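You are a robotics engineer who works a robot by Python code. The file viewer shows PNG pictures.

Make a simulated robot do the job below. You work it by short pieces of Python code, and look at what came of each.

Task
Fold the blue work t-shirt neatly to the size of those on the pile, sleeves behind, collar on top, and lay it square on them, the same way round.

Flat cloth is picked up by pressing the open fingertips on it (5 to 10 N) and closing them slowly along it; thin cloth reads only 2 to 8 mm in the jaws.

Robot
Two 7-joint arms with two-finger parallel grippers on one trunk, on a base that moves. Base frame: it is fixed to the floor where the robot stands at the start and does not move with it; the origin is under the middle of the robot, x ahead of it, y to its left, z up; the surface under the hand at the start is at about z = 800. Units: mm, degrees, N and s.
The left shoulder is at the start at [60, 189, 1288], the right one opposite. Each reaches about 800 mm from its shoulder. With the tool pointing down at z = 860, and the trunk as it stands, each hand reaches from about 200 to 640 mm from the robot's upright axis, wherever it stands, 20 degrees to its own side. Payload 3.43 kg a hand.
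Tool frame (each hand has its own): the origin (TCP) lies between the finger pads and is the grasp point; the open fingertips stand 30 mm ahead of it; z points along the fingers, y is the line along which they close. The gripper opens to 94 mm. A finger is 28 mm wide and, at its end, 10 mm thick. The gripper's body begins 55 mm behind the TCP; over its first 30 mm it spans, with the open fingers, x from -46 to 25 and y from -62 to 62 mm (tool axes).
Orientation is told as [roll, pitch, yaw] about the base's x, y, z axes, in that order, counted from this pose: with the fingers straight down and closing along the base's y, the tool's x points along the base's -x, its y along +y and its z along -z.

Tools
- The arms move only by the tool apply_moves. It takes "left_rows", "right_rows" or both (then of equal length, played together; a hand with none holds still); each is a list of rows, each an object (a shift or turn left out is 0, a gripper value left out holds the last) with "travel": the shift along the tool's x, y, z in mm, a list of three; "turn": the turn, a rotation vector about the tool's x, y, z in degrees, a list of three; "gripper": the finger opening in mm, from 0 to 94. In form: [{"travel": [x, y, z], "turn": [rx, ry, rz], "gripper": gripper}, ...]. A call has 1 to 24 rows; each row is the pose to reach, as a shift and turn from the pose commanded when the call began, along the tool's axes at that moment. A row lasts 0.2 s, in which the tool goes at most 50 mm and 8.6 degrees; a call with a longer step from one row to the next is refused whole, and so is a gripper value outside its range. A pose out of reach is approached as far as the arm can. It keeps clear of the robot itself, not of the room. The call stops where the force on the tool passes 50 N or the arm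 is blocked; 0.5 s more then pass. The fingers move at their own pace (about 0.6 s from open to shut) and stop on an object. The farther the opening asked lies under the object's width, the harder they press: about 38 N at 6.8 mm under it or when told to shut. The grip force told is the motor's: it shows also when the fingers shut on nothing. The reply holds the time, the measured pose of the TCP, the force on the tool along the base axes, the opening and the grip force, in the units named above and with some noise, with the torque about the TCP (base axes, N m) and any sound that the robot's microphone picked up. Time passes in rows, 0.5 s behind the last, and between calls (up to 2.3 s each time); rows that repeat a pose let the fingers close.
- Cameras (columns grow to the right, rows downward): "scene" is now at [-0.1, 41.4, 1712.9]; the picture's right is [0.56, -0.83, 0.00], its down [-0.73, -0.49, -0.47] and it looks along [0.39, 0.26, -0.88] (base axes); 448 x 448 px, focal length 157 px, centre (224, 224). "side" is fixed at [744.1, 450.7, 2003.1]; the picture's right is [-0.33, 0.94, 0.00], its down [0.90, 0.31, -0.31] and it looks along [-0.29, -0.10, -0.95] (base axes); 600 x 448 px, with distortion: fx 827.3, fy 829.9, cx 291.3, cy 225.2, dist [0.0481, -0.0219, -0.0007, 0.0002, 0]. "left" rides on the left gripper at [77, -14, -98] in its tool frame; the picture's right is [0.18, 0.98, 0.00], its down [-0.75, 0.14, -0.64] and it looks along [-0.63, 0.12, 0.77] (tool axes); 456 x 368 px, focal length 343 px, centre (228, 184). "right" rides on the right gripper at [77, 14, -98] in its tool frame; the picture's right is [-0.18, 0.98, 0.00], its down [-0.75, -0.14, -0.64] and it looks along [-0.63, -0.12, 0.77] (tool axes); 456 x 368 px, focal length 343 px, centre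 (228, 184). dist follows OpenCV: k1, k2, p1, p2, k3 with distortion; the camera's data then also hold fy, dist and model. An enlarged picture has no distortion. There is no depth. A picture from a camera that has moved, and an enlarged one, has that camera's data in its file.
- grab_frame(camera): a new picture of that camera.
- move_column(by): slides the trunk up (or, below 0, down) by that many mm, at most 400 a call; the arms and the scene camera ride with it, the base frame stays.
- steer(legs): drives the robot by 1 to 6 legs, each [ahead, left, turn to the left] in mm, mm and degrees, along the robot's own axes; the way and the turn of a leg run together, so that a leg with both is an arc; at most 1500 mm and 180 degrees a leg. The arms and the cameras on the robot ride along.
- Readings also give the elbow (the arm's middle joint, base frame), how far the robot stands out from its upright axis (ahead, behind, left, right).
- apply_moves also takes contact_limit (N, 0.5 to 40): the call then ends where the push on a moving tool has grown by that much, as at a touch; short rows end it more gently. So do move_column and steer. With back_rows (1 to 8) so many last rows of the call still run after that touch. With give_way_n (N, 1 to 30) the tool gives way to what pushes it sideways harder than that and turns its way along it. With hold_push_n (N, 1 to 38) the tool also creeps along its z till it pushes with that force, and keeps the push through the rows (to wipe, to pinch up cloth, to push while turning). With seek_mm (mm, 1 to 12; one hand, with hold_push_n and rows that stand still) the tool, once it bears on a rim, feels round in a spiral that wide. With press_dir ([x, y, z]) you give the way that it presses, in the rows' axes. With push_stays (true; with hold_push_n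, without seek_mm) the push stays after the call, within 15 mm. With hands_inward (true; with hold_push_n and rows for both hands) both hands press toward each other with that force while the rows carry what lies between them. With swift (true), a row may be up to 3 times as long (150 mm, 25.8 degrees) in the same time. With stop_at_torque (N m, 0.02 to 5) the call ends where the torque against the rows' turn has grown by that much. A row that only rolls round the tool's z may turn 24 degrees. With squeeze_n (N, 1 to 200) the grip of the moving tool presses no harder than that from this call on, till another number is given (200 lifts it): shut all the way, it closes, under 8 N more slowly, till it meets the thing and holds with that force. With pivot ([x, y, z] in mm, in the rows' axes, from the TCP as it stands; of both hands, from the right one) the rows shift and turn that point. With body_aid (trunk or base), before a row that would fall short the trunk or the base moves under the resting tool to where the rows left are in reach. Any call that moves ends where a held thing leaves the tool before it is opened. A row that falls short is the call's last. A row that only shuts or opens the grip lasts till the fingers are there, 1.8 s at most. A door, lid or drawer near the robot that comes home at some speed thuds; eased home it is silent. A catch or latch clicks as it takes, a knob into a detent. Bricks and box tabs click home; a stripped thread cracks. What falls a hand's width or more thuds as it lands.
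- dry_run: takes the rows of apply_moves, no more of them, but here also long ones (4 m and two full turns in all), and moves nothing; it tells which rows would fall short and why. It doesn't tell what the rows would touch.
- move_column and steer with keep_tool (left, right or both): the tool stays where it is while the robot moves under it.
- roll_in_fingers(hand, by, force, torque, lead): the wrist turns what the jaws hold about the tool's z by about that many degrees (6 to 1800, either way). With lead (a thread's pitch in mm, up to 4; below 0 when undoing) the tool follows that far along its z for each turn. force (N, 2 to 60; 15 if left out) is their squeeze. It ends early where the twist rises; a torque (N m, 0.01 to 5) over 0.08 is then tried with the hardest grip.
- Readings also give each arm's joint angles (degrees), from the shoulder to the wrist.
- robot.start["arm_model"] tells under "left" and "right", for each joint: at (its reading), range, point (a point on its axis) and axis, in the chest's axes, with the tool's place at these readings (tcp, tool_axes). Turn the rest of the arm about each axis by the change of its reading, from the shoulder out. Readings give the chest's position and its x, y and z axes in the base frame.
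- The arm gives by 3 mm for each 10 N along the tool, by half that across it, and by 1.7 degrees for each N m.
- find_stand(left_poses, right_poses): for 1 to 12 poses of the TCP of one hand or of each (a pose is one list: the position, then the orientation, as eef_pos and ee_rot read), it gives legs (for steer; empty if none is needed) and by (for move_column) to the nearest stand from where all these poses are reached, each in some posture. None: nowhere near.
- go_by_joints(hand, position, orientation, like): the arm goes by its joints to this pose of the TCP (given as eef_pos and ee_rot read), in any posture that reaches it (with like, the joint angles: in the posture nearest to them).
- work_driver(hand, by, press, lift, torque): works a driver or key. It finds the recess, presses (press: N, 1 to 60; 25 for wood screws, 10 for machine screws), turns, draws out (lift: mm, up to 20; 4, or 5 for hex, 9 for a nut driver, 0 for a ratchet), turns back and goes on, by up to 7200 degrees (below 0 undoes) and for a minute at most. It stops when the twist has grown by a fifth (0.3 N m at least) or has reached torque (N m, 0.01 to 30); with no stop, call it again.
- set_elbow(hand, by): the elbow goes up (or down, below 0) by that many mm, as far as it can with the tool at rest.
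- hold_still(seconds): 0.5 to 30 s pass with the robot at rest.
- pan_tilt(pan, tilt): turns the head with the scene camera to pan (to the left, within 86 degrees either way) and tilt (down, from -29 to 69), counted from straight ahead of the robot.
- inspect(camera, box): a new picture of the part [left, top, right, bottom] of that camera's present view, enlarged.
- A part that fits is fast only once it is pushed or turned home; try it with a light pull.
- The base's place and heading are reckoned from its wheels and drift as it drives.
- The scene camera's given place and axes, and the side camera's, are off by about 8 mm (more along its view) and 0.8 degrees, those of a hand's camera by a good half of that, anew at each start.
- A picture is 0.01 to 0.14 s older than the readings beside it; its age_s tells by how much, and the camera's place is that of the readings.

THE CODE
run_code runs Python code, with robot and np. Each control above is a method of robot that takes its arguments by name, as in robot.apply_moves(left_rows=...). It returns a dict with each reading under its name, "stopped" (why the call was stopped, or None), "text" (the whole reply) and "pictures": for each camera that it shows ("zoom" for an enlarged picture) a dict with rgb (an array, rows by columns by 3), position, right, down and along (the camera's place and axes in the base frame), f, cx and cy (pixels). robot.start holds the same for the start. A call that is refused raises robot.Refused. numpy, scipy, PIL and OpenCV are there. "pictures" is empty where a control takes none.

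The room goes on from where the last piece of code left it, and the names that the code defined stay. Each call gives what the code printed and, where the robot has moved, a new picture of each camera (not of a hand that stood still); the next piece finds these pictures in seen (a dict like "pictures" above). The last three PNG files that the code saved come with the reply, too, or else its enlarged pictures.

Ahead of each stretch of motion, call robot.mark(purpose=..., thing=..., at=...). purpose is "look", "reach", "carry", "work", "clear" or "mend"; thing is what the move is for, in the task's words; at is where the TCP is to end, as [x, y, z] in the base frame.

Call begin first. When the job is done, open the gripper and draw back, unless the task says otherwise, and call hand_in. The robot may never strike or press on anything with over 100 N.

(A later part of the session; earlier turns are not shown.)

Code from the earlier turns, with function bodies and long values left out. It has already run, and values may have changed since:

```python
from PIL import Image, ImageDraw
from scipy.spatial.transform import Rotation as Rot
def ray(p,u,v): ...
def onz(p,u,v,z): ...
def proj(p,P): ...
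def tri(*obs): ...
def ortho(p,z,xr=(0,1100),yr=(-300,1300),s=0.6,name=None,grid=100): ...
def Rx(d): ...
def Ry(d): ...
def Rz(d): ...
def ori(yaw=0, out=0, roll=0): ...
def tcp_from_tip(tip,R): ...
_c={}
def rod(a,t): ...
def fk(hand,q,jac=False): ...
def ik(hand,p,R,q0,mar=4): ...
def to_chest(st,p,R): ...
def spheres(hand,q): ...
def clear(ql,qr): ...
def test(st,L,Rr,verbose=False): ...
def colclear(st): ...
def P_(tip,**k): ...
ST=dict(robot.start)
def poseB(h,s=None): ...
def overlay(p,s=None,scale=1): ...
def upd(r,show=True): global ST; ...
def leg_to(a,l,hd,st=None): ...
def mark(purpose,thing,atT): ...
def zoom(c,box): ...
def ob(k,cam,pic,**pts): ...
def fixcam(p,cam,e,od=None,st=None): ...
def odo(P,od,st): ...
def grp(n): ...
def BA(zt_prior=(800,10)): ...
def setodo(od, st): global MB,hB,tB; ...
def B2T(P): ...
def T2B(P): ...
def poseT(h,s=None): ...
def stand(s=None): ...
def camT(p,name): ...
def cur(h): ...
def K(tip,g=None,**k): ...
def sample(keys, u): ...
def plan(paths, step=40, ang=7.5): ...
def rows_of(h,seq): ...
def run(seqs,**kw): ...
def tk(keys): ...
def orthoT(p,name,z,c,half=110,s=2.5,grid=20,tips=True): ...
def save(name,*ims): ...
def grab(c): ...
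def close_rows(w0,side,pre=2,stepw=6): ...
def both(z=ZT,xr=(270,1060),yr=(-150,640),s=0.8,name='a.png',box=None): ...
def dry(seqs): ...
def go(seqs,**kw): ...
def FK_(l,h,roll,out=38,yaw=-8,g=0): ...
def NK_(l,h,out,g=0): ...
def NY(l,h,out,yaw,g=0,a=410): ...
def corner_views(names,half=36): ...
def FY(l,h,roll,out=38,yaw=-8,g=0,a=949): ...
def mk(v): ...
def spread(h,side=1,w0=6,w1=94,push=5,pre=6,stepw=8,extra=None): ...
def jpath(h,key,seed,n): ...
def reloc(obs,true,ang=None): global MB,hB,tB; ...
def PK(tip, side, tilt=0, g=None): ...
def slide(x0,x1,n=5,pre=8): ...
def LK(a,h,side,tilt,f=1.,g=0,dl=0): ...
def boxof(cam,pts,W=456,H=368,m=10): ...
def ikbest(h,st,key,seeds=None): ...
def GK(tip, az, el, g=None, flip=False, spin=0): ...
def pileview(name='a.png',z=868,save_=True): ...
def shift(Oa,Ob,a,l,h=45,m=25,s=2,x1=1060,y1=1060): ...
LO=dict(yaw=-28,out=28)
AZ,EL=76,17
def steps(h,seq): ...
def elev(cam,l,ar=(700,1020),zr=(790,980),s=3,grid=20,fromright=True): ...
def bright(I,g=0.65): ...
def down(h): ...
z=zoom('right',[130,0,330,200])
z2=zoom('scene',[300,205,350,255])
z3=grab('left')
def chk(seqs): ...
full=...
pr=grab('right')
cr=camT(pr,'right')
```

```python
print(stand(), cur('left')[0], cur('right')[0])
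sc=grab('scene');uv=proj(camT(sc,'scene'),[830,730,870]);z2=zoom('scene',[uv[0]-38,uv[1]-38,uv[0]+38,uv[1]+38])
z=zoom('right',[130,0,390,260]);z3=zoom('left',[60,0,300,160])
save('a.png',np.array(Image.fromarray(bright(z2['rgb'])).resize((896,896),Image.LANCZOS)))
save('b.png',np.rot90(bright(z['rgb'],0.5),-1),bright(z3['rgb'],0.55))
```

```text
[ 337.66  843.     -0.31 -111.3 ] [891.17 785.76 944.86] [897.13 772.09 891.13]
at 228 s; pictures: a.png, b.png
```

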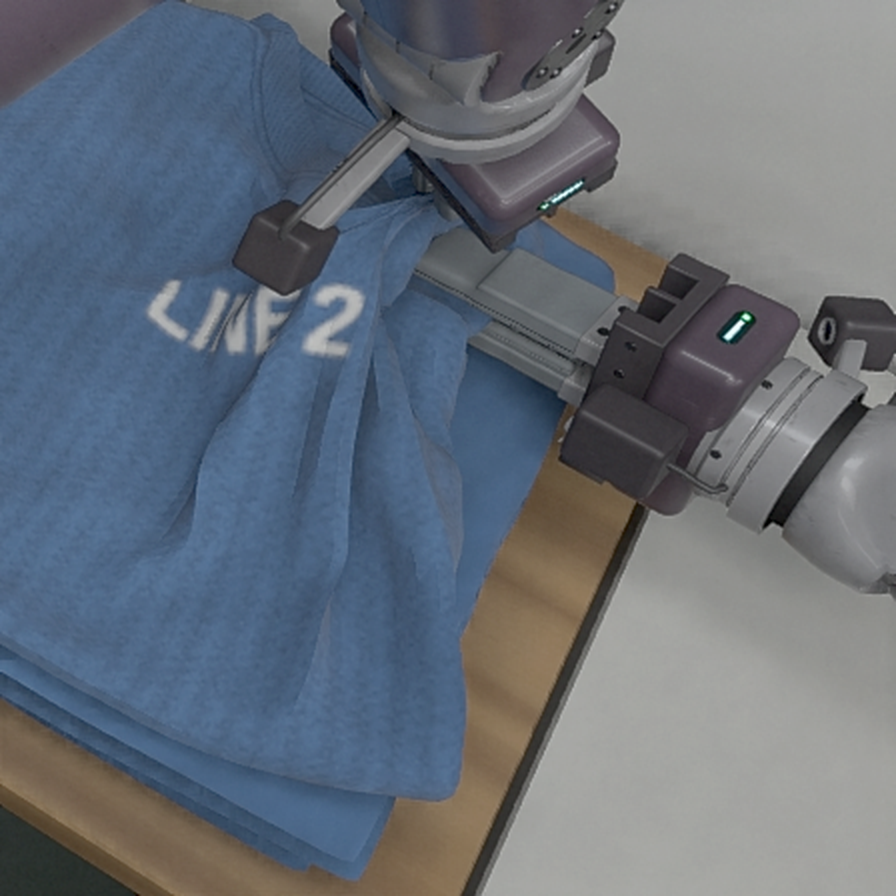

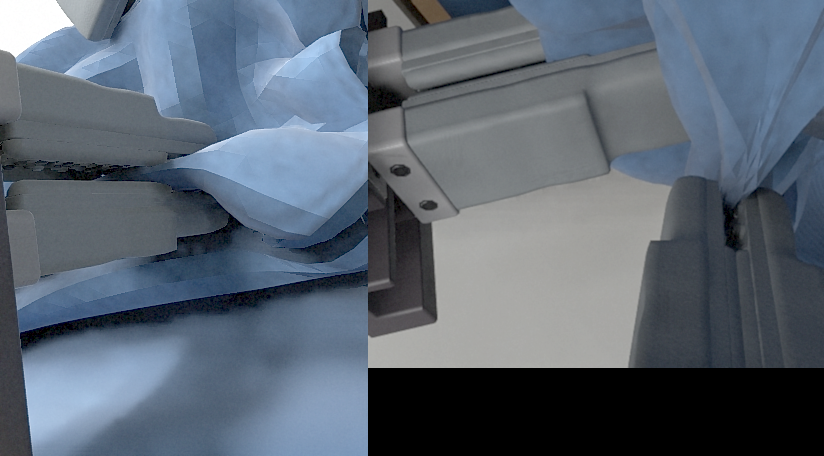

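```python
mark('mend','blue work t-shirt (let go of the right fold)',[870,590,915])
G=lambda p,g:GK(p,AZ,EL,g,True)
seq=[G([897,772,892],24),G([897,772,891],24),G([897,771,890],24)]+[G([897,l,890],24) for l in(760,747,734,721,708)]+[G([895,690,895],24),G([890,660,902],24),G([885,630,906],24),G([883,618,907],24)]
r=go(dict(right=seq))
pr=grab('right');cr=camT(pr,'right');save('b.png',elev(cr,730));pileview()
```

```text
12 rows; every row is in reach
stopped: None t 230.8 stand [ 337.7  843.1   -0.3 -111.3]
  left tip [890.9 786.6 944.5] z [ 0.42 -0.22 -0.88] y [0.47 0.88 0.  ] w 3.1 F [0.5, 0.4, 0.1] q [-26.  42.  13.  89.   8.   7. -10.]
  right tip [881.3 619.1 908.2] z [ 0.23  0.93 -0.3 ] y [-0.07 -0.29 -0.96] w 23.6 F [0.4, 0.6, 0.6] q [  30.   72.   27.   42. -113.  -86.  -53.]
at 231 s; pictures: scene, right, side, b.png, a.png
```

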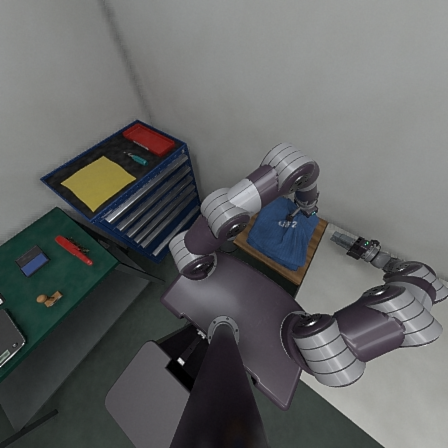

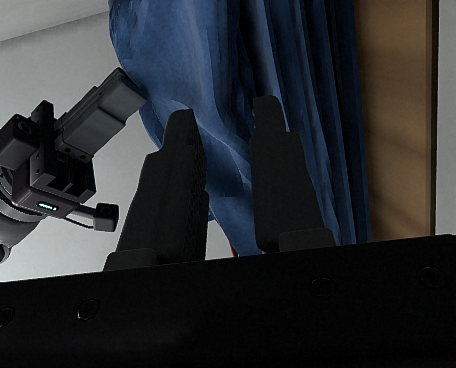

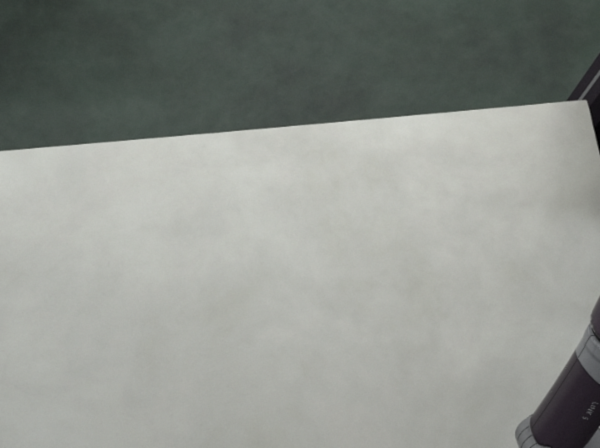

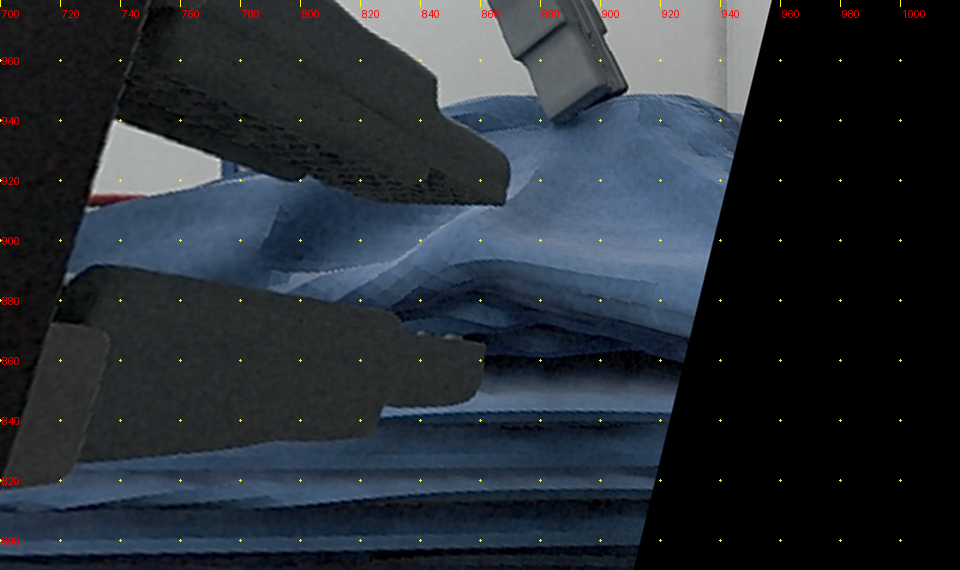

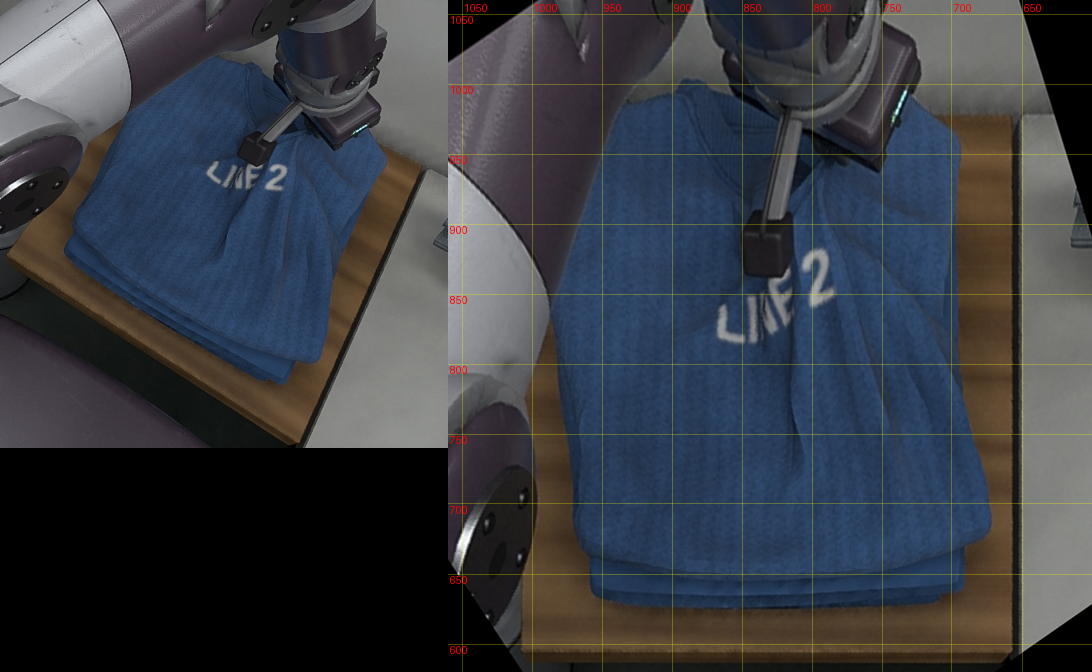

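```python
mark('mend','blue work t-shirt (lay the top layer back)',[860,765,985])
r=go(plan(dict(left=[K([899,752,918],0,**LO),K([904,738,886],0,**LO)]),step=14))
seq=[K([904,738,886],30,**LO)]+plan(dict(left=[K([896,742,915],30,**LO),K([860,770,970],40,**LO)]),step=25)['left']
seq=[(a,b,max(30,c)) for a,b,c in seq]
r=go(dict(left=seq))
pr=grab('right');cr=camT(pr,'right');save('b.png',elev(cr,700));pileview()
```

```text
7 rows; every row is in reach
stopped: None t 232.8 stand [ 337.7  843.    -0.3 -111.3]
  left tip [904.5 737.2 886.2] z [ 0.42 -0.22 -0.88] y [0.47 0.88 0.  ] w 3.1 F [0.1, 0.5, 1.5] q [-31.  56.  12.  76. -10.   8.  12.]
  right tip [881.8 619.1 907.8] z [ 0.23  0.93 -0.3 ] y [-0.07 -0.29 -0.96] w 23.6 F [0.2, 0.5, 0.5] q [  30.   72.   27.   42. -113.  -86.  -53.]
6 rows; every row is in reach
stopped: None t 234.5 stand [ 337.7  843.    -0.3 -111.4]
  left tip [859.1 770.4 969.2] z [ 0.41 -0.22 -0.88] y [ 0.47  0.88 -0.  ] w 40.0 F [0.6, 0.1, 0.3] q [-30.  36.  14.  94.  -6.   7.   8.]
  right tip [881.8 619.2 907.8] z [ 0.23  0.93 -0.3 ] y [-0.07 -0.29 -0.96] w 23.6 F [0.3, 0.7, 0.7] q [  30.   72.   27.   42. -113.  -86.  -53.]
at 234 s; pictures: scene, left, side, b.png, a.png
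```

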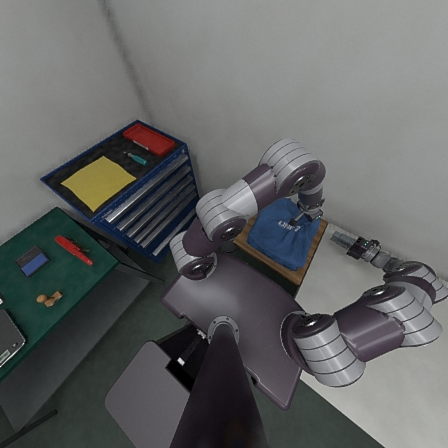

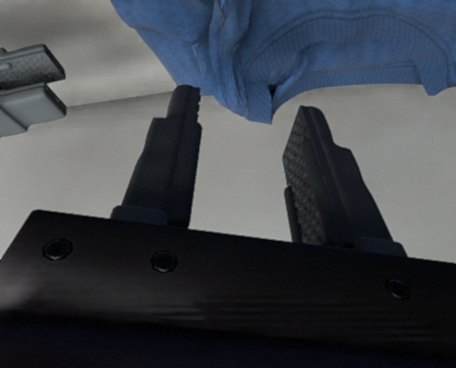

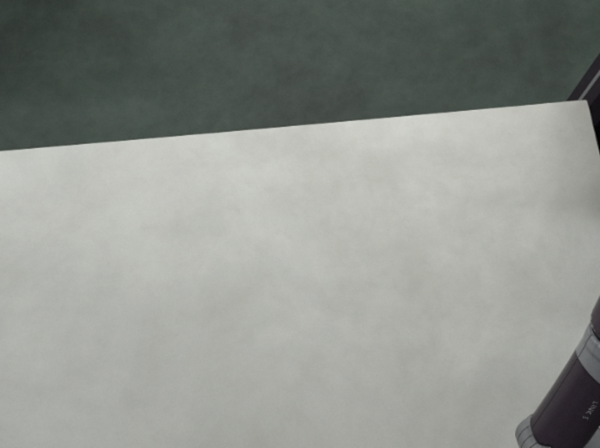

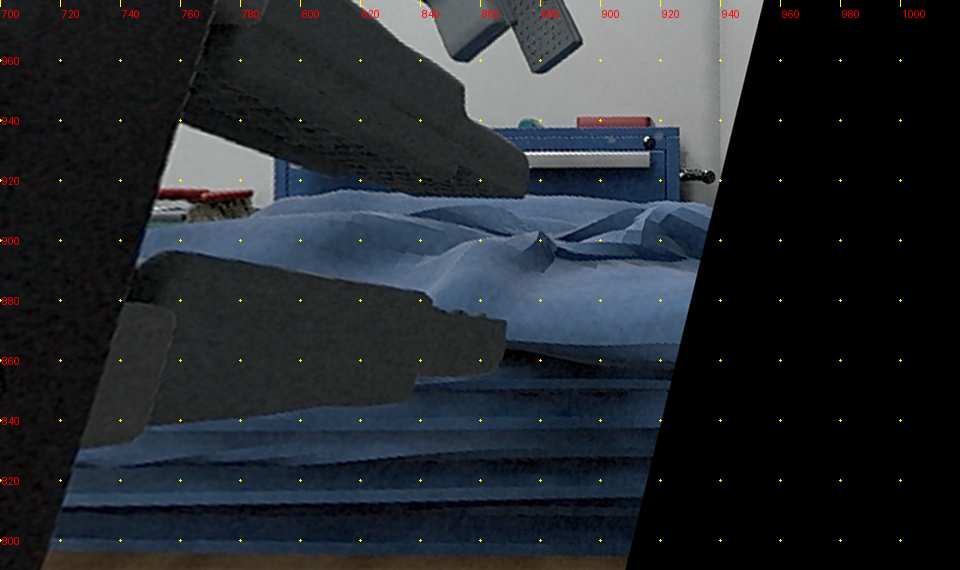

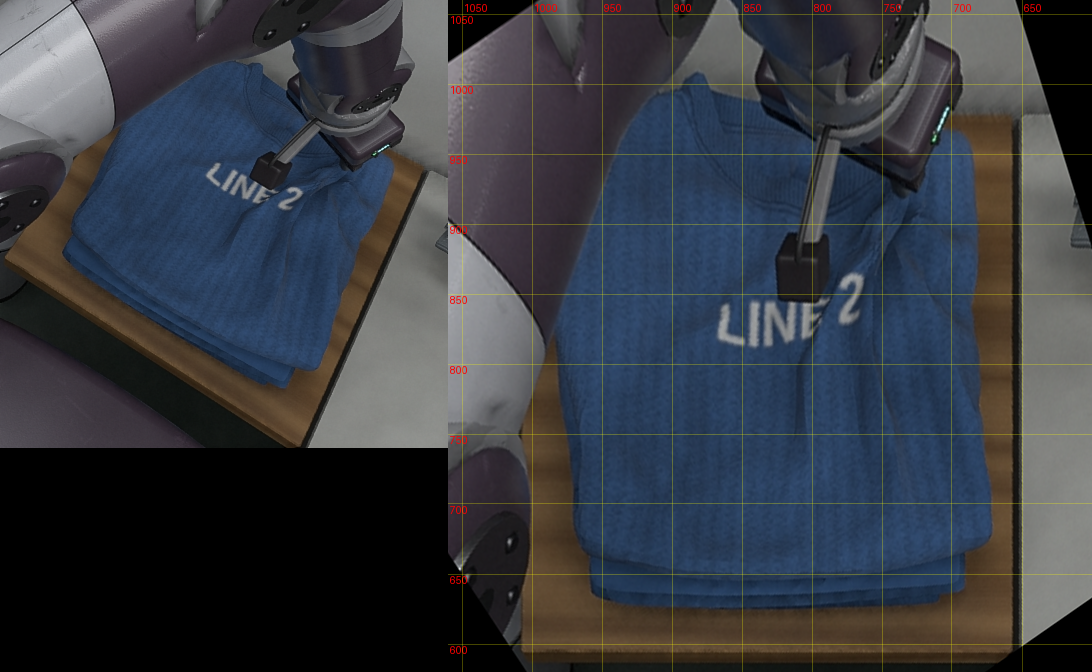

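```python
st=stand()
kl=PK([676,913,905],1,0,64);kr=PK([680,741,905],-1,0,64)
print([q.round().tolist() for q in ikbest('left',st,kl)],[q.round().tolist() for q in ikbest('right',st,kr)])
print(kl[1].round(1),kr[1].round(1))
sl=jpath('left',kl,[-20,20,30,100,0,30,-70],20);sr=jpath('right',kr,[-20,20,30,100,0,30,-70],20)
for a,b in zip(sl,sr):print(a[0].round(),a[1][:,2].round(2),b[0].round(),b[1][:,2].round(2))
print(steps('left',sl),steps('right',sr),chk(dict(left=sl,right=sr)))
```

```text
[[-22.0, 45.0, -11.0, 138.0, 1.0, 8.0, -68.0]] [[-18.0, 44.0, -10.0, 138.0, -1.0, 8.0, -72.0]]
[[-0.  1.  0.]
 [ 1.  0.  0.]
 [ 0.  0. -1.]] [[-0. -1.  0.]
 [-1.  0.  0.]
 [ 0.  0. -1.]]
left [-22.  17.  38. 109.   0.  15. -68.] 0.1
right [-18.  17.  38. 110.  -0.  15. -72.] 0.2
[852. 778. 964.] [ 0.4  -0.21 -0.89] [907. 633. 916.] [ 0.32  0.9  -0.3 ]
[844. 786. 960.] [ 0.38 -0.19 -0.9 ] [930. 645. 923.] [ 0.39  0.87 -0.31]
[837. 794. 955.] [ 0.36 -0.18 -0.91] [950. 656. 929.] [ 0.47  0.82 -0.32]
[829. 802. 951.] [ 0.34 -0.17 -0.92] [967. 666. 934.] [ 0.53  0.78 -0.34]
[820. 810. 947.] [ 0.32 -0.16 -0.93] [981. 674. 938.] [ 0.59  0.72 -0.36]
[812. 817. 943.] [ 0.3  -0.14 -0.94] [990. 681. 940.] [ 0.63  0.67 -0.39]
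[803. 825. 939.] [ 0.28 -0.13 -0.95] [996. 687. 940.] [ 0.67  0.6  -0.43]
[795. 832. 936.] [ 0.26 -0.12 -0.96] [997. 693. 938.] [ 0.7   0.54 -0.47]
[786. 840. 932.] [ 0.24 -0.11 -0.96] [994. 697. 935.] [ 0.71  0.48 -0.52]
[776. 847. 929.] [ 0.22 -0.1  -0.97] [986. 701. 931.] [ 0.71  0.41 -0.58]
[767. 854. 926.] [ 0.2  -0.09 -0.98] [973. 705. 926.] [ 0.69  0.35 -0.63]
[758. 861. 923.] [ 0.18 -0.07 -0.98] [956. 708. 921.] [ 0.66  0.29 -0.69]
[748. 868. 920.] [ 0.16 -0.06 -0.99] [934. 712. 915.] [ 0.62  0.23 -0.75]
[738. 875. 917.] [ 0.14 -0.05 -0.99] [908. 715. 909.] [ 0.56  0.18 -0.81]
[728. 881. 915.] [ 0.11 -0.04 -0.99] [878. 719. 904.] [ 0.49  0.13 -0.86]
[718. 888. 912.] [ 0.09 -0.03 -1.  ] [844. 723. 901.] [ 0.41  0.09 -0.91]
[708. 894. 910.] [ 0.07 -0.03 -1.  ] [806. 727. 898.] [ 0.32  0.06 -0.95]
[697. 901. 908.] [ 0.05 -0.02 -1.  ] [766. 731. 898.] [ 0.22  0.03 -0.98]
[687. 907. 907.] [ 0.02 -0.01 -1.  ] [724. 736. 900.] [ 0.11  0.01 -0.99]
[676. 913. 905.] [ 0. -0. -1.] [680. 741. 905.] [ 0. -0. -1.]
(np.float64(11.660925200137664), np.float64(3.4602515655213555)) (np.float64(41.265183619182395), np.float64(6.743195582420559)) [133, 139, 148, 155, 158, 162, 166, 167, 163, 159, 153, 146, 135, 124, 112, 102, 93, 86, 79, 76]
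at 234 s; pictures: none, as the robot has not moved
```

```python
def Wq(h,q,st):
    t,R,_=fk(h,q);Rh=Rz(st[2]);p=Rh@t+np.array([st[0],st[1],1288+st[3]]);R=Rh@R;return p+30*R[:,2],R
def wpath(h,key,seed,n,via=None,ease=1.0):
    # wrist joints go straight, the tip follows a Bezier curve through the control points 'via'
    st=stand();q0=np.array(ST[h+'_joint angles']);q1,e=ik(h,*to_chest(st,tcp_from_tip(*key[:2]),key[1]),seed);print(h,q1.round(),round(e,1))
    c=cur(h);t0,R0_=Wq(h,q0,st);dt=c[0]-t0;dR=Rot.from_matrix(c[1]@R0_.T).as_rotvec();out=[]
    P=[c[0]]+[np.array(v,float) for v in(via or[])]+[key[0]];rg=_c[h][5]
    for s in np.linspace(0,1,n+1)[1:]:
        B=list(P)
        while len(B)>1:B=[a*(1-s)+b*s for a,b in zip(B,B[1:])]
        q=q0*(1-s)+q1*s;tgt=B[0]-dt*(1-s)
        for it in range(30):
            t,R=Wq(h,q,st);e=tgt-t
            if np.linalg.norm(e)<0.2:break
            J=np.array([(Wq(h,q+np.eye(7)[j]*0.1,st)[0]-t)/0.1 for j in range(4)]).T
            q[:4]+=J.T@np.linalg.solve(J@J.T+0.5*np.eye(3),e);q=np.clip(q,rg[:,0]+3,rg[:,1]-3)
        t,R=Wq(h,q,st);out.append((t+dt*(1-s),Rot.from_rotvec(dR*(1-s)).as_matrix()@R,c[2]*(1-s)+key[2]*s))
    out[-1]=key
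    return out
kl=PK([676,913,915],1,0,64);kr=PK([680,741,915],-1,0,64)
sl=wpath('left',kl,[-20,20,30,100,0,30,-70],20,via=[[720,880,990]]);sr=wpath('right',kr,[-20,20,30,100,0,30,-70],20,via=[[830,600,990],[700,700,990]])
for a,b in zip(sl,sr):print(a[0].round(),a[1][:,2].round(2),b[0].round(),b[1][:,2].round(2))
print(steps('left',sl),steps('right',sr),chk(dict(left=sl,right=sr)));dry(dict(left=sl,right=sr))
```

```text
left [-22.  16.  37. 110.   0.  17. -68.] 0.1
right [-18.  15.  38. 111.  -0.  17. -72.] 0.1
[845. 781. 971.] [ 0.39 -0.21 -0.9 ] [873. 617. 920.] [ 0.35  0.89 -0.28]
[832. 792. 972.] [ 0.38 -0.19 -0.91] [864. 617. 930.] [ 0.45  0.84 -0.3 ]
[820. 802. 973.] [ 0.36 -0.18 -0.92] [854. 618. 939.] [ 0.53  0.78 -0.34]
[807. 811. 974.] [ 0.34 -0.17 -0.93] [843. 621. 947.] [ 0.58  0.71 -0.39]
[796. 820. 974.] [ 0.32 -0.16 -0.93] [831. 624. 954.] [ 0.62  0.64 -0.46]
[784. 829. 973.] [ 0.3  -0.14 -0.94] [819. 629. 960.] [ 0.64  0.57 -0.52]
[773. 838. 972.] [ 0.28 -0.13 -0.95] [807. 635. 964.] [ 0.64  0.5  -0.58]
[763. 846. 970.] [ 0.26 -0.12 -0.96] [794. 642. 967.] [ 0.63  0.44 -0.64]
[753. 854. 968.] [ 0.24 -0.11 -0.96] [781. 649. 970.] [ 0.61  0.38 -0.7 ]
[744. 861. 966.] [ 0.22 -0.1  -0.97] [769. 658. 970.] [ 0.58  0.32 -0.75]
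[735. 868. 963.] [ 0.2  -0.09 -0.98] [757. 666. 970.] [ 0.55  0.27 -0.79]
[726. 874. 960.] [ 0.18 -0.08 -0.98] [745. 675. 969.] [ 0.51  0.23 -0.83]
[718. 881. 956.] [ 0.16 -0.07 -0.98] [733. 684. 966.] [ 0.46  0.19 -0.87]
[711. 886. 951.] [ 0.14 -0.06 -0.99] [723. 693. 962.] [ 0.41  0.15 -0.9 ]
[704. 892. 946.] [ 0.12 -0.05 -0.99] [713. 702. 957.] [ 0.36  0.11 -0.93]
[697. 897. 941.] [ 0.09 -0.04 -1.  ] [704. 711. 951.] [ 0.29  0.08 -0.95]
[691. 901. 935.] [ 0.07 -0.03 -1.  ] [696. 719. 944.] [ 0.23  0.05 -0.97]
[686. 906. 929.] [ 0.05 -0.02 -1.  ] [689. 727. 935.] [ 0.16  0.02 -0.99]
[681. 910. 922.] [ 0.02 -0.01 -1.  ] [684. 734. 926.] [ 0.08  0.   -1.  ]
[676. 913. 915.] [ 0.  0. -1.] [680. 741. 915.] [ 0.  0. -1.]
(np.float64(16.826971301332275), np.float64(3.5774779933760725)) (np.float64(16.683860547130614), np.float64(10.087967576477451)) [144, 152, 157, 161, 164, 159, 153, 147, 140, 134, 127, 120, 114, 108, 102, 96, 92, 87, 80, 76]
20 rows; every row is in reach
at 234 s; pictures: scene, side
```

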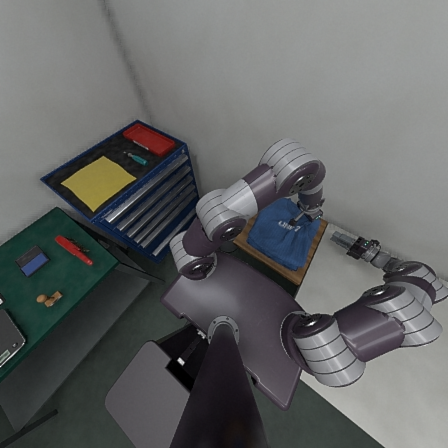

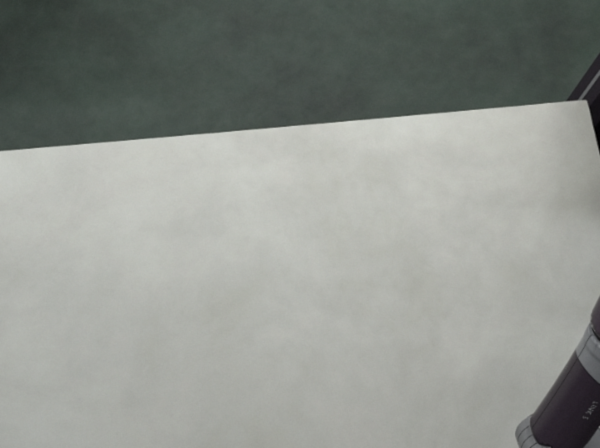

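```python
def thin(seqs,step=40,ang=7.5):
    # picks evenly paced rows out of finely sampled paths of equal length
    n=len(next(iter(seqs.values())));cost=np.zeros(n)
    for h,s in seqs.items():
        c=[cur(h)]+list(s)
        cost=np.maximum(cost,[max(np.linalg.norm(tcp_from_tip(*b[:2])-tcp_from_tip(*a[:2]))/step,np.degrees(Rot.from_matrix(b[1]@a[1].T).magnitude())/ang) for a,b in zip(c,c[1:])])
    C=np.r_[0,np.cumsum(cost)];m=int(np.ceil(C[-1]));us=np.interp(np.linspace(0,C[-1],m+1)[1:],C,np.arange(n+1))
    return {h:[sample([cur(h)]+list(s),u) for u in us] for h,s in seqs.items()}
S=thin(dict(left=wpath('left',kl,[-20,20,30,100,0,30,-70],40,via=[[720,880,990]]),right=wpath('right',kr,[-20,20,30,100,0,30,-70],40,via=[[830,600,990],[700,700,990]])),ang=7)
print(steps('left',S['left']),steps('right',S['right']))
mark('mend','blue work t-shirt (near fold, to take it back to the table)',[680,741,945])
r=go(S)
pileview()
save('b.png',orthoT(grab('left'),'left',866,(690,900),half=90,s=2.5),orthoT(grab('right'),'right',866,(690,750),half=90,s=2.5))
```

```text
left [-22.  16.  37. 110.   0.  17. -68.] 0.1
right [-18.  15.  38. 111.  -0.  17. -72.] 0.1
(np.float64(17.121894431178948), np.float64(5.516756935285784)) (np.float64(23.65670397871689), np.float64(6.708552507886548))
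17 rows; every row is in reach
stopped: None t 239.0 stand [ 337.7  843.    -0.3 -111.5]
  left tip [677.2 913.5 915.7] z [-0.   -0.01 -1.  ] y [ 1. -0.  0.] w 62.6 F [0.8, 0.4, 0.4] q [-23.  26.  20. 120.   1.  14. -68.]
  right tip [680.5 740.8 914. ] z [ 0. -0. -1.] y [-1.  0. -0.] w 64.4 F [-0.2, -0.1, 0.3] q [-17.  41.  -9. 138.  -1.   9. -72.]
at 239 s; pictures: scene, right, left, side, a.png, b.png
```

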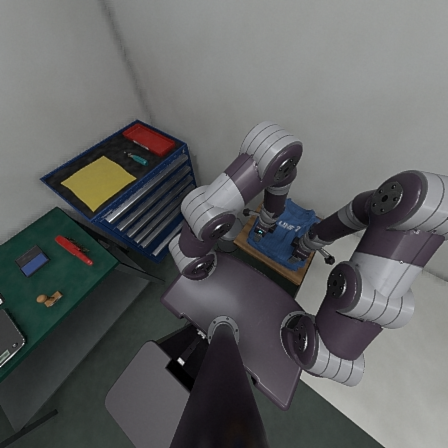

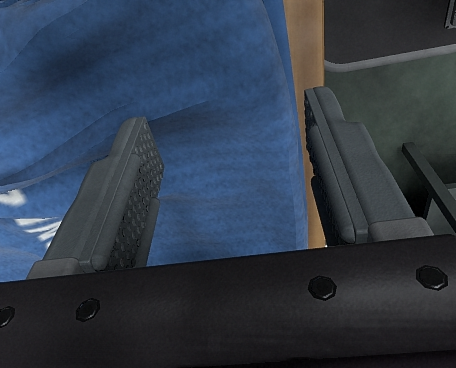

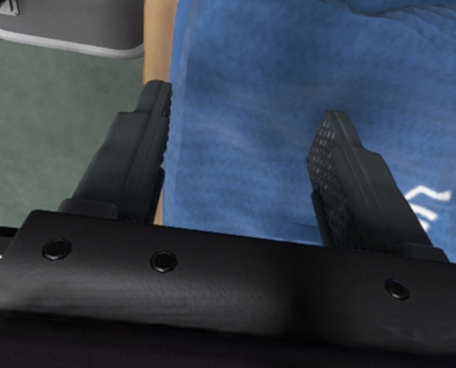

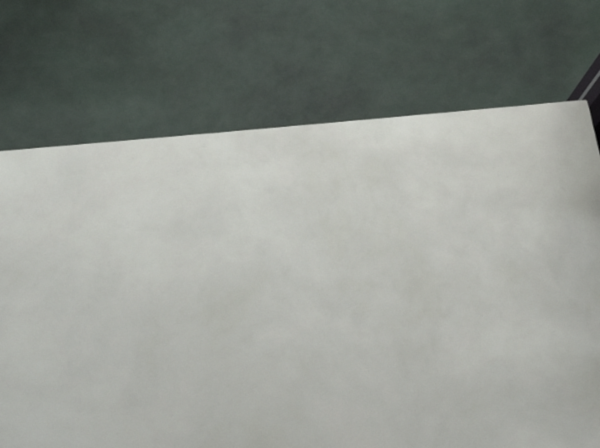

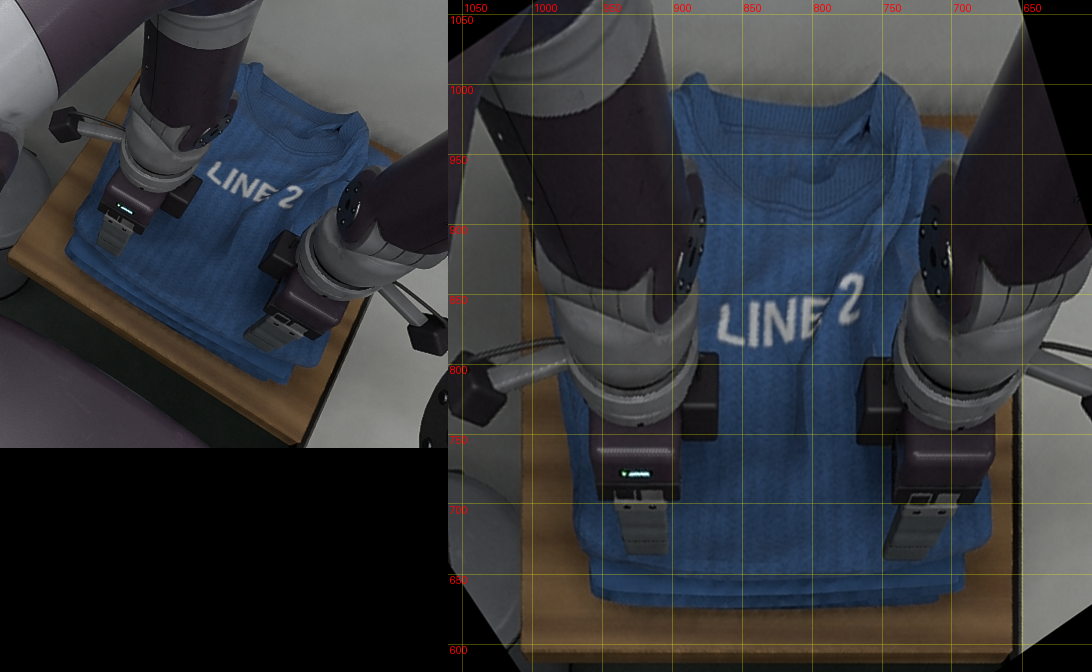

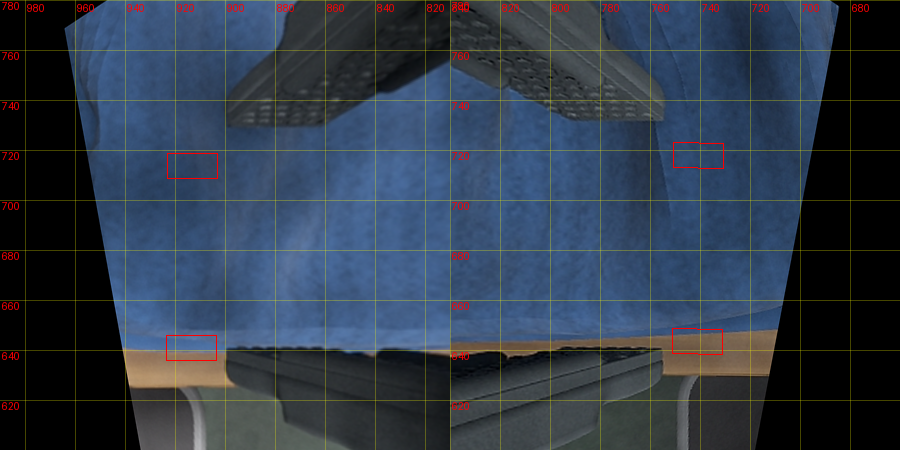

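```python
r=go(plan(dict(left=[PK([675,913,872],1,0,64)],right=[PK([679,741,872],-1,0,64)]),step=15))
r=upd(robot.apply_moves(left_rows=close_rows(64,0,pre=6),right_rows=close_rows(64,0,pre=6),hold_push_n=6))
pileview()
```

```text
3 rows; every row is in reach
stopped: None t 240.1 stand [ 337.7  843.    -0.3 -111.5]
  left tip [675.3 913.1 871.4] z [ 0.  0. -1.] y [1. 0. 0.] w 62.6 F [0.8, 0.5, 1.3] q [-23.  32.  24. 117.  -1.   7. -65.]
  right tip [679.  740.5 872.9] z [-0. -0. -1.] y [-1.   -0.01  0.  ] w 64.4 F [-0.3, -0.6, 0.4] q [-17.  48.  -6. 135.  -4.   2. -70.]
stopped: None t 245.2 stand [ 337.7  843.1   -0.3 -111.5]
  left tip [676.2 911.9 867.8] z [ 0.01  0.   -1.  ] y [1.   0.   0.01] w 7.0 F [2.2, -1.7, 6.3] q [-24.  33.  24. 116.  -4.   6. -62.]
  right tip [680.9 741.2 869.5] z [ 0.01  0.   -1.  ] y [-1.   -0.   -0.01] w 7.4 F [1.2, 2.7, 5.7] q [-17.  48.  -5. 135.  -6.   1. -68.]
at 245 s; pictures: scene, right, left, side, a.png
```

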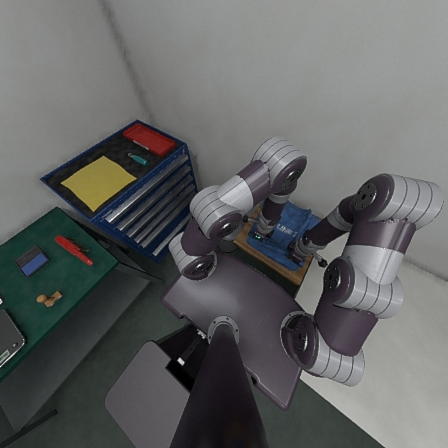

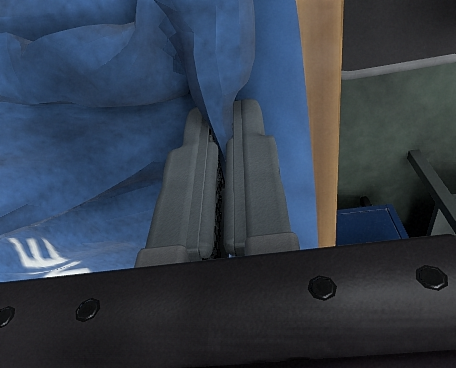

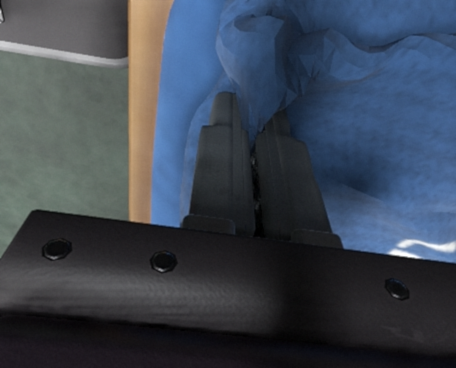

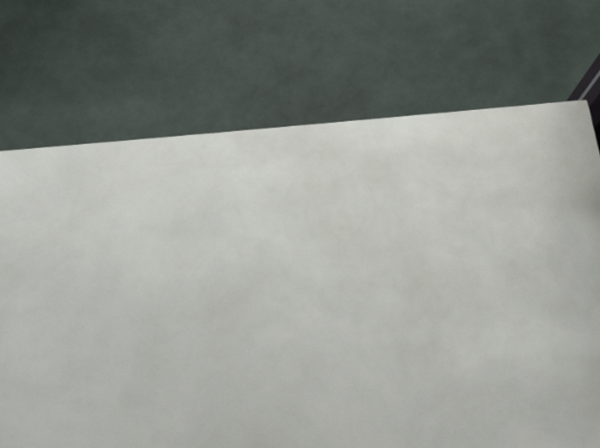

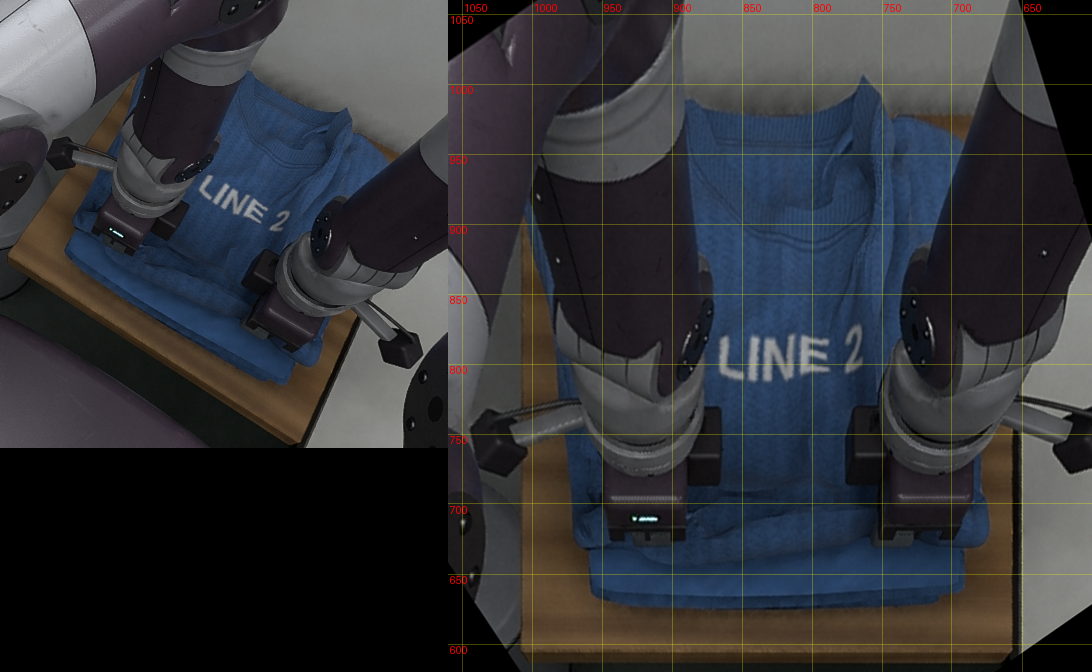

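```python
mark('mend','blue work t-shirt (lift off the pile)',[720,741,1225])
r=go(plan(dict(left=[PK([682,913,905],1,0,0),PK([720,913,995],1,0,0)],right=[PK([684,741,905],-1,0,0),PK([720,741,995],-1,0,0)]),step=25))
if r and not r['stopped']:
    r=upd(robot.move_column(by=200))
    sc=grab('scene');uv=proj(camT(sc,'scene'),[760,826,1000]);z=zoom('scene',[uv[0]-85,uv[1]-85,uv[0]+85,uv[1]+85]);save('a.png',bright(z['rgb']))
```

```text
6 rows; every row is in reach
stopped: None t 247.9 stand [ 337.7  843.    -0.3 -111.5]
  left tip [719.4 914.2 992.2] z [-0.01 -0.   -1.  ] y [ 1.    0.   -0.01] w 6.8 F [0.7, -0.2, 0.0] q [-20.  21.  13. 114.   0.  33. -70.]
  right tip [719.  741.1 991.2] z [-0.01  0.   -1.  ] y [-1.    0.    0.01] w 7.0 F [-0.3, 0.4, -0.3] q [-15.  33. -13. 131.   0.  30. -76.]
stopped: None t 251.0 stand [337.7 843.   -0.3  88.5]
  left tip [ 719.4  914.2 1191.3] z [-0.01 -0.   -1.  ] y [ 1.    0.   -0.01] w 6.8 F [0.8, -0.4, -0.2] q [-20.  21.  13. 114.   0.  32. -70.]
  right tip [ 719.   741.3 1191.2] z [-0.01  0.   -1.  ] y [-1.    0.    0.01] w 7.0 F [-0.3, 0.7, -0.6] q [-15.  33. -13. 131.   0.  30. -76.]
at 251 s; pictures: scene, right, left, side, a.png
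```

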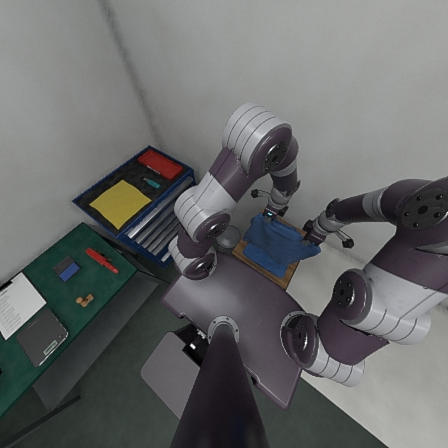

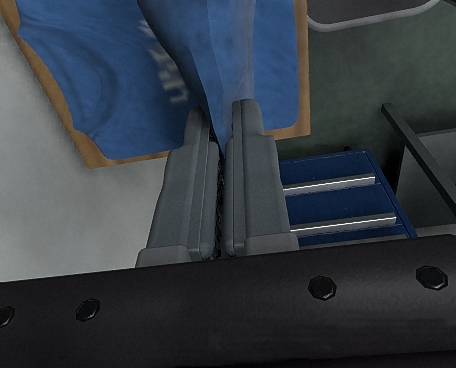

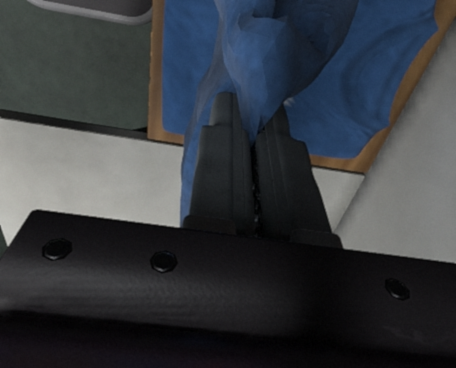

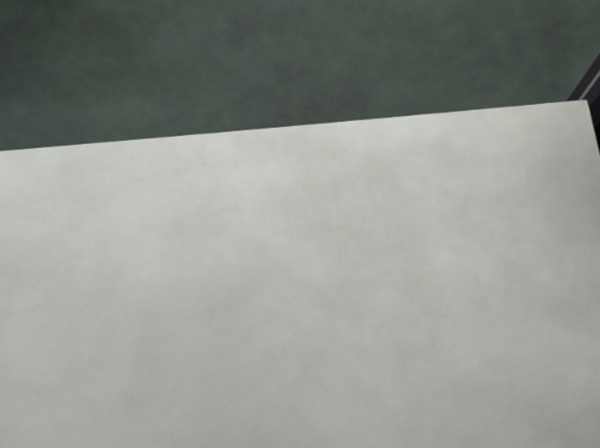

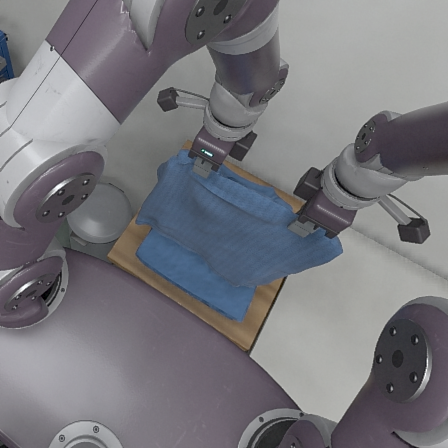

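```python
print('start at',B2T([0,0,0]).round())
sc=grab('scene');cs=camT(sc,'scene')
for uv,zz in[((131,270),760),((2,400),760),((83,222),760),((160,268),60),((196,215),60),((30,420),30),((75,398),30)]:
    o,d=ray(cs,*uv);print(uv,(o+d*(zz-o[2])/d[2]).round())
save('a.png',np.array(ortho(cs,0,xr=(-900,1100),yr=(-400,2000),s=0.4,grid=200)))
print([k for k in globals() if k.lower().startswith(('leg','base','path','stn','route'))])
```

```text
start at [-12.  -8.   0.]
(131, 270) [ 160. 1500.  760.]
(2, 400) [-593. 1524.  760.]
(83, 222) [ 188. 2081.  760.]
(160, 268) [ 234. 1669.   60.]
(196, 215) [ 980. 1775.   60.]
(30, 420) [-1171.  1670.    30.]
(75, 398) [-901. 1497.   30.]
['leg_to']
at 253 s; pictures: a.png
```

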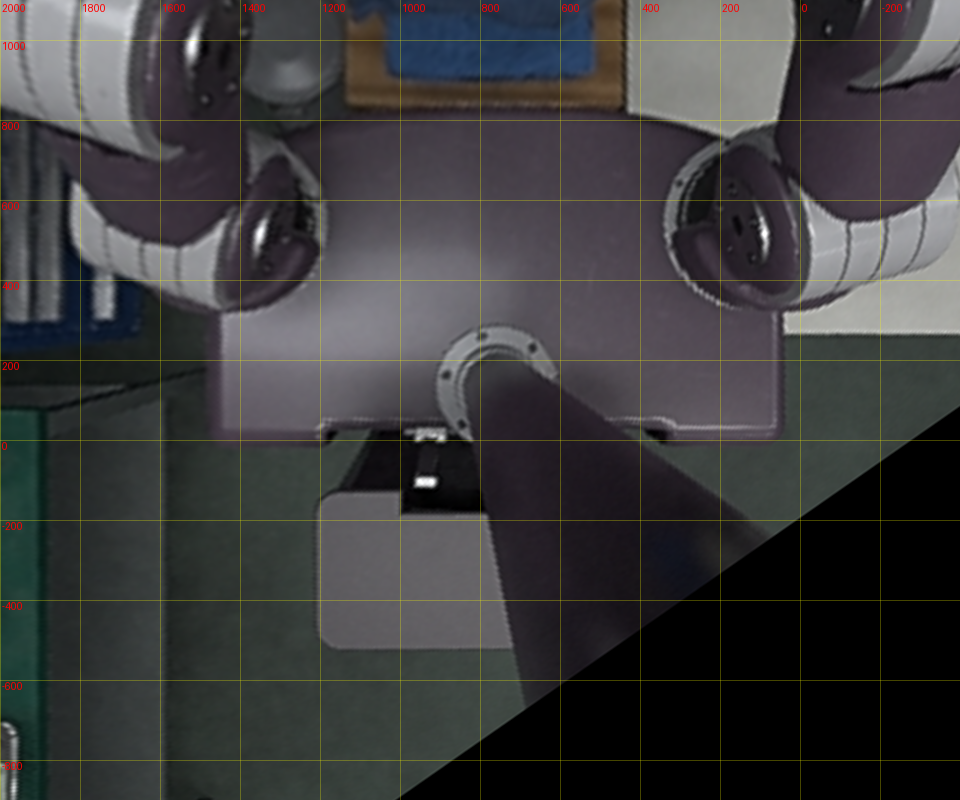

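```python
mark('mend','blue work t-shirt (back to the table)',[360,75,1222])
st=stand();l1=leg_to(-25,843,0);l2=leg_to(-25,180,0,st=np.array([-25,843,0,0]));print(l1,l2)
r=upd(robot.steer(legs=[l1,l2]));print(r['text'][-300:])
sc=grab('scene');save('a.png',np.array(ortho(camT(sc,'scene'),802,xr=(200,1100),yr=(-400,1100),s=0.7,grid=100)))
```

```text
[-362.7, -1.0, 0.3] [0.0, -663.0, 0.0]
stopped: None t 259.2 stand [-21.7 182.4   0.5  88.5]
  left tip [ 360.7  255.7 1192.4] z [-0.01  0.   -1.  ] y [ 1.    0.   -0.01] w 6.8 F [1.0, -0.4, -0.5] q [-20.  21.  13. 114.   0.  33. -70.]
  right tip [ 361.2   83.2 1191.6] z [-0.01  0.   -1.  ] y [-1.   -0.01  0.01] w 7.0 F [-0.3, 0.1, -0.5] q [-15.  33. -13. 131.   0.  30. -76.]
0, 138.1, 1647.0]
trunk travel left (down, up): [-949.0, 41.0]
robot x, y, heading: [-90.6, 168.1, 25.8]
stands out: [440.0, 260.0, 270.0, 270.0]
chest position: [-91.9, 169.1, 1376.5]
chest axes: [[0.9011, 0.4336, -0.0015], [-0.4336, 0.9011, 0.0007], [0.0017, 0.0, 1.0]]
head pan, tilt: [34.0, 61.7]
at 259 s; pictures: scene, right, left, side, a.png
```

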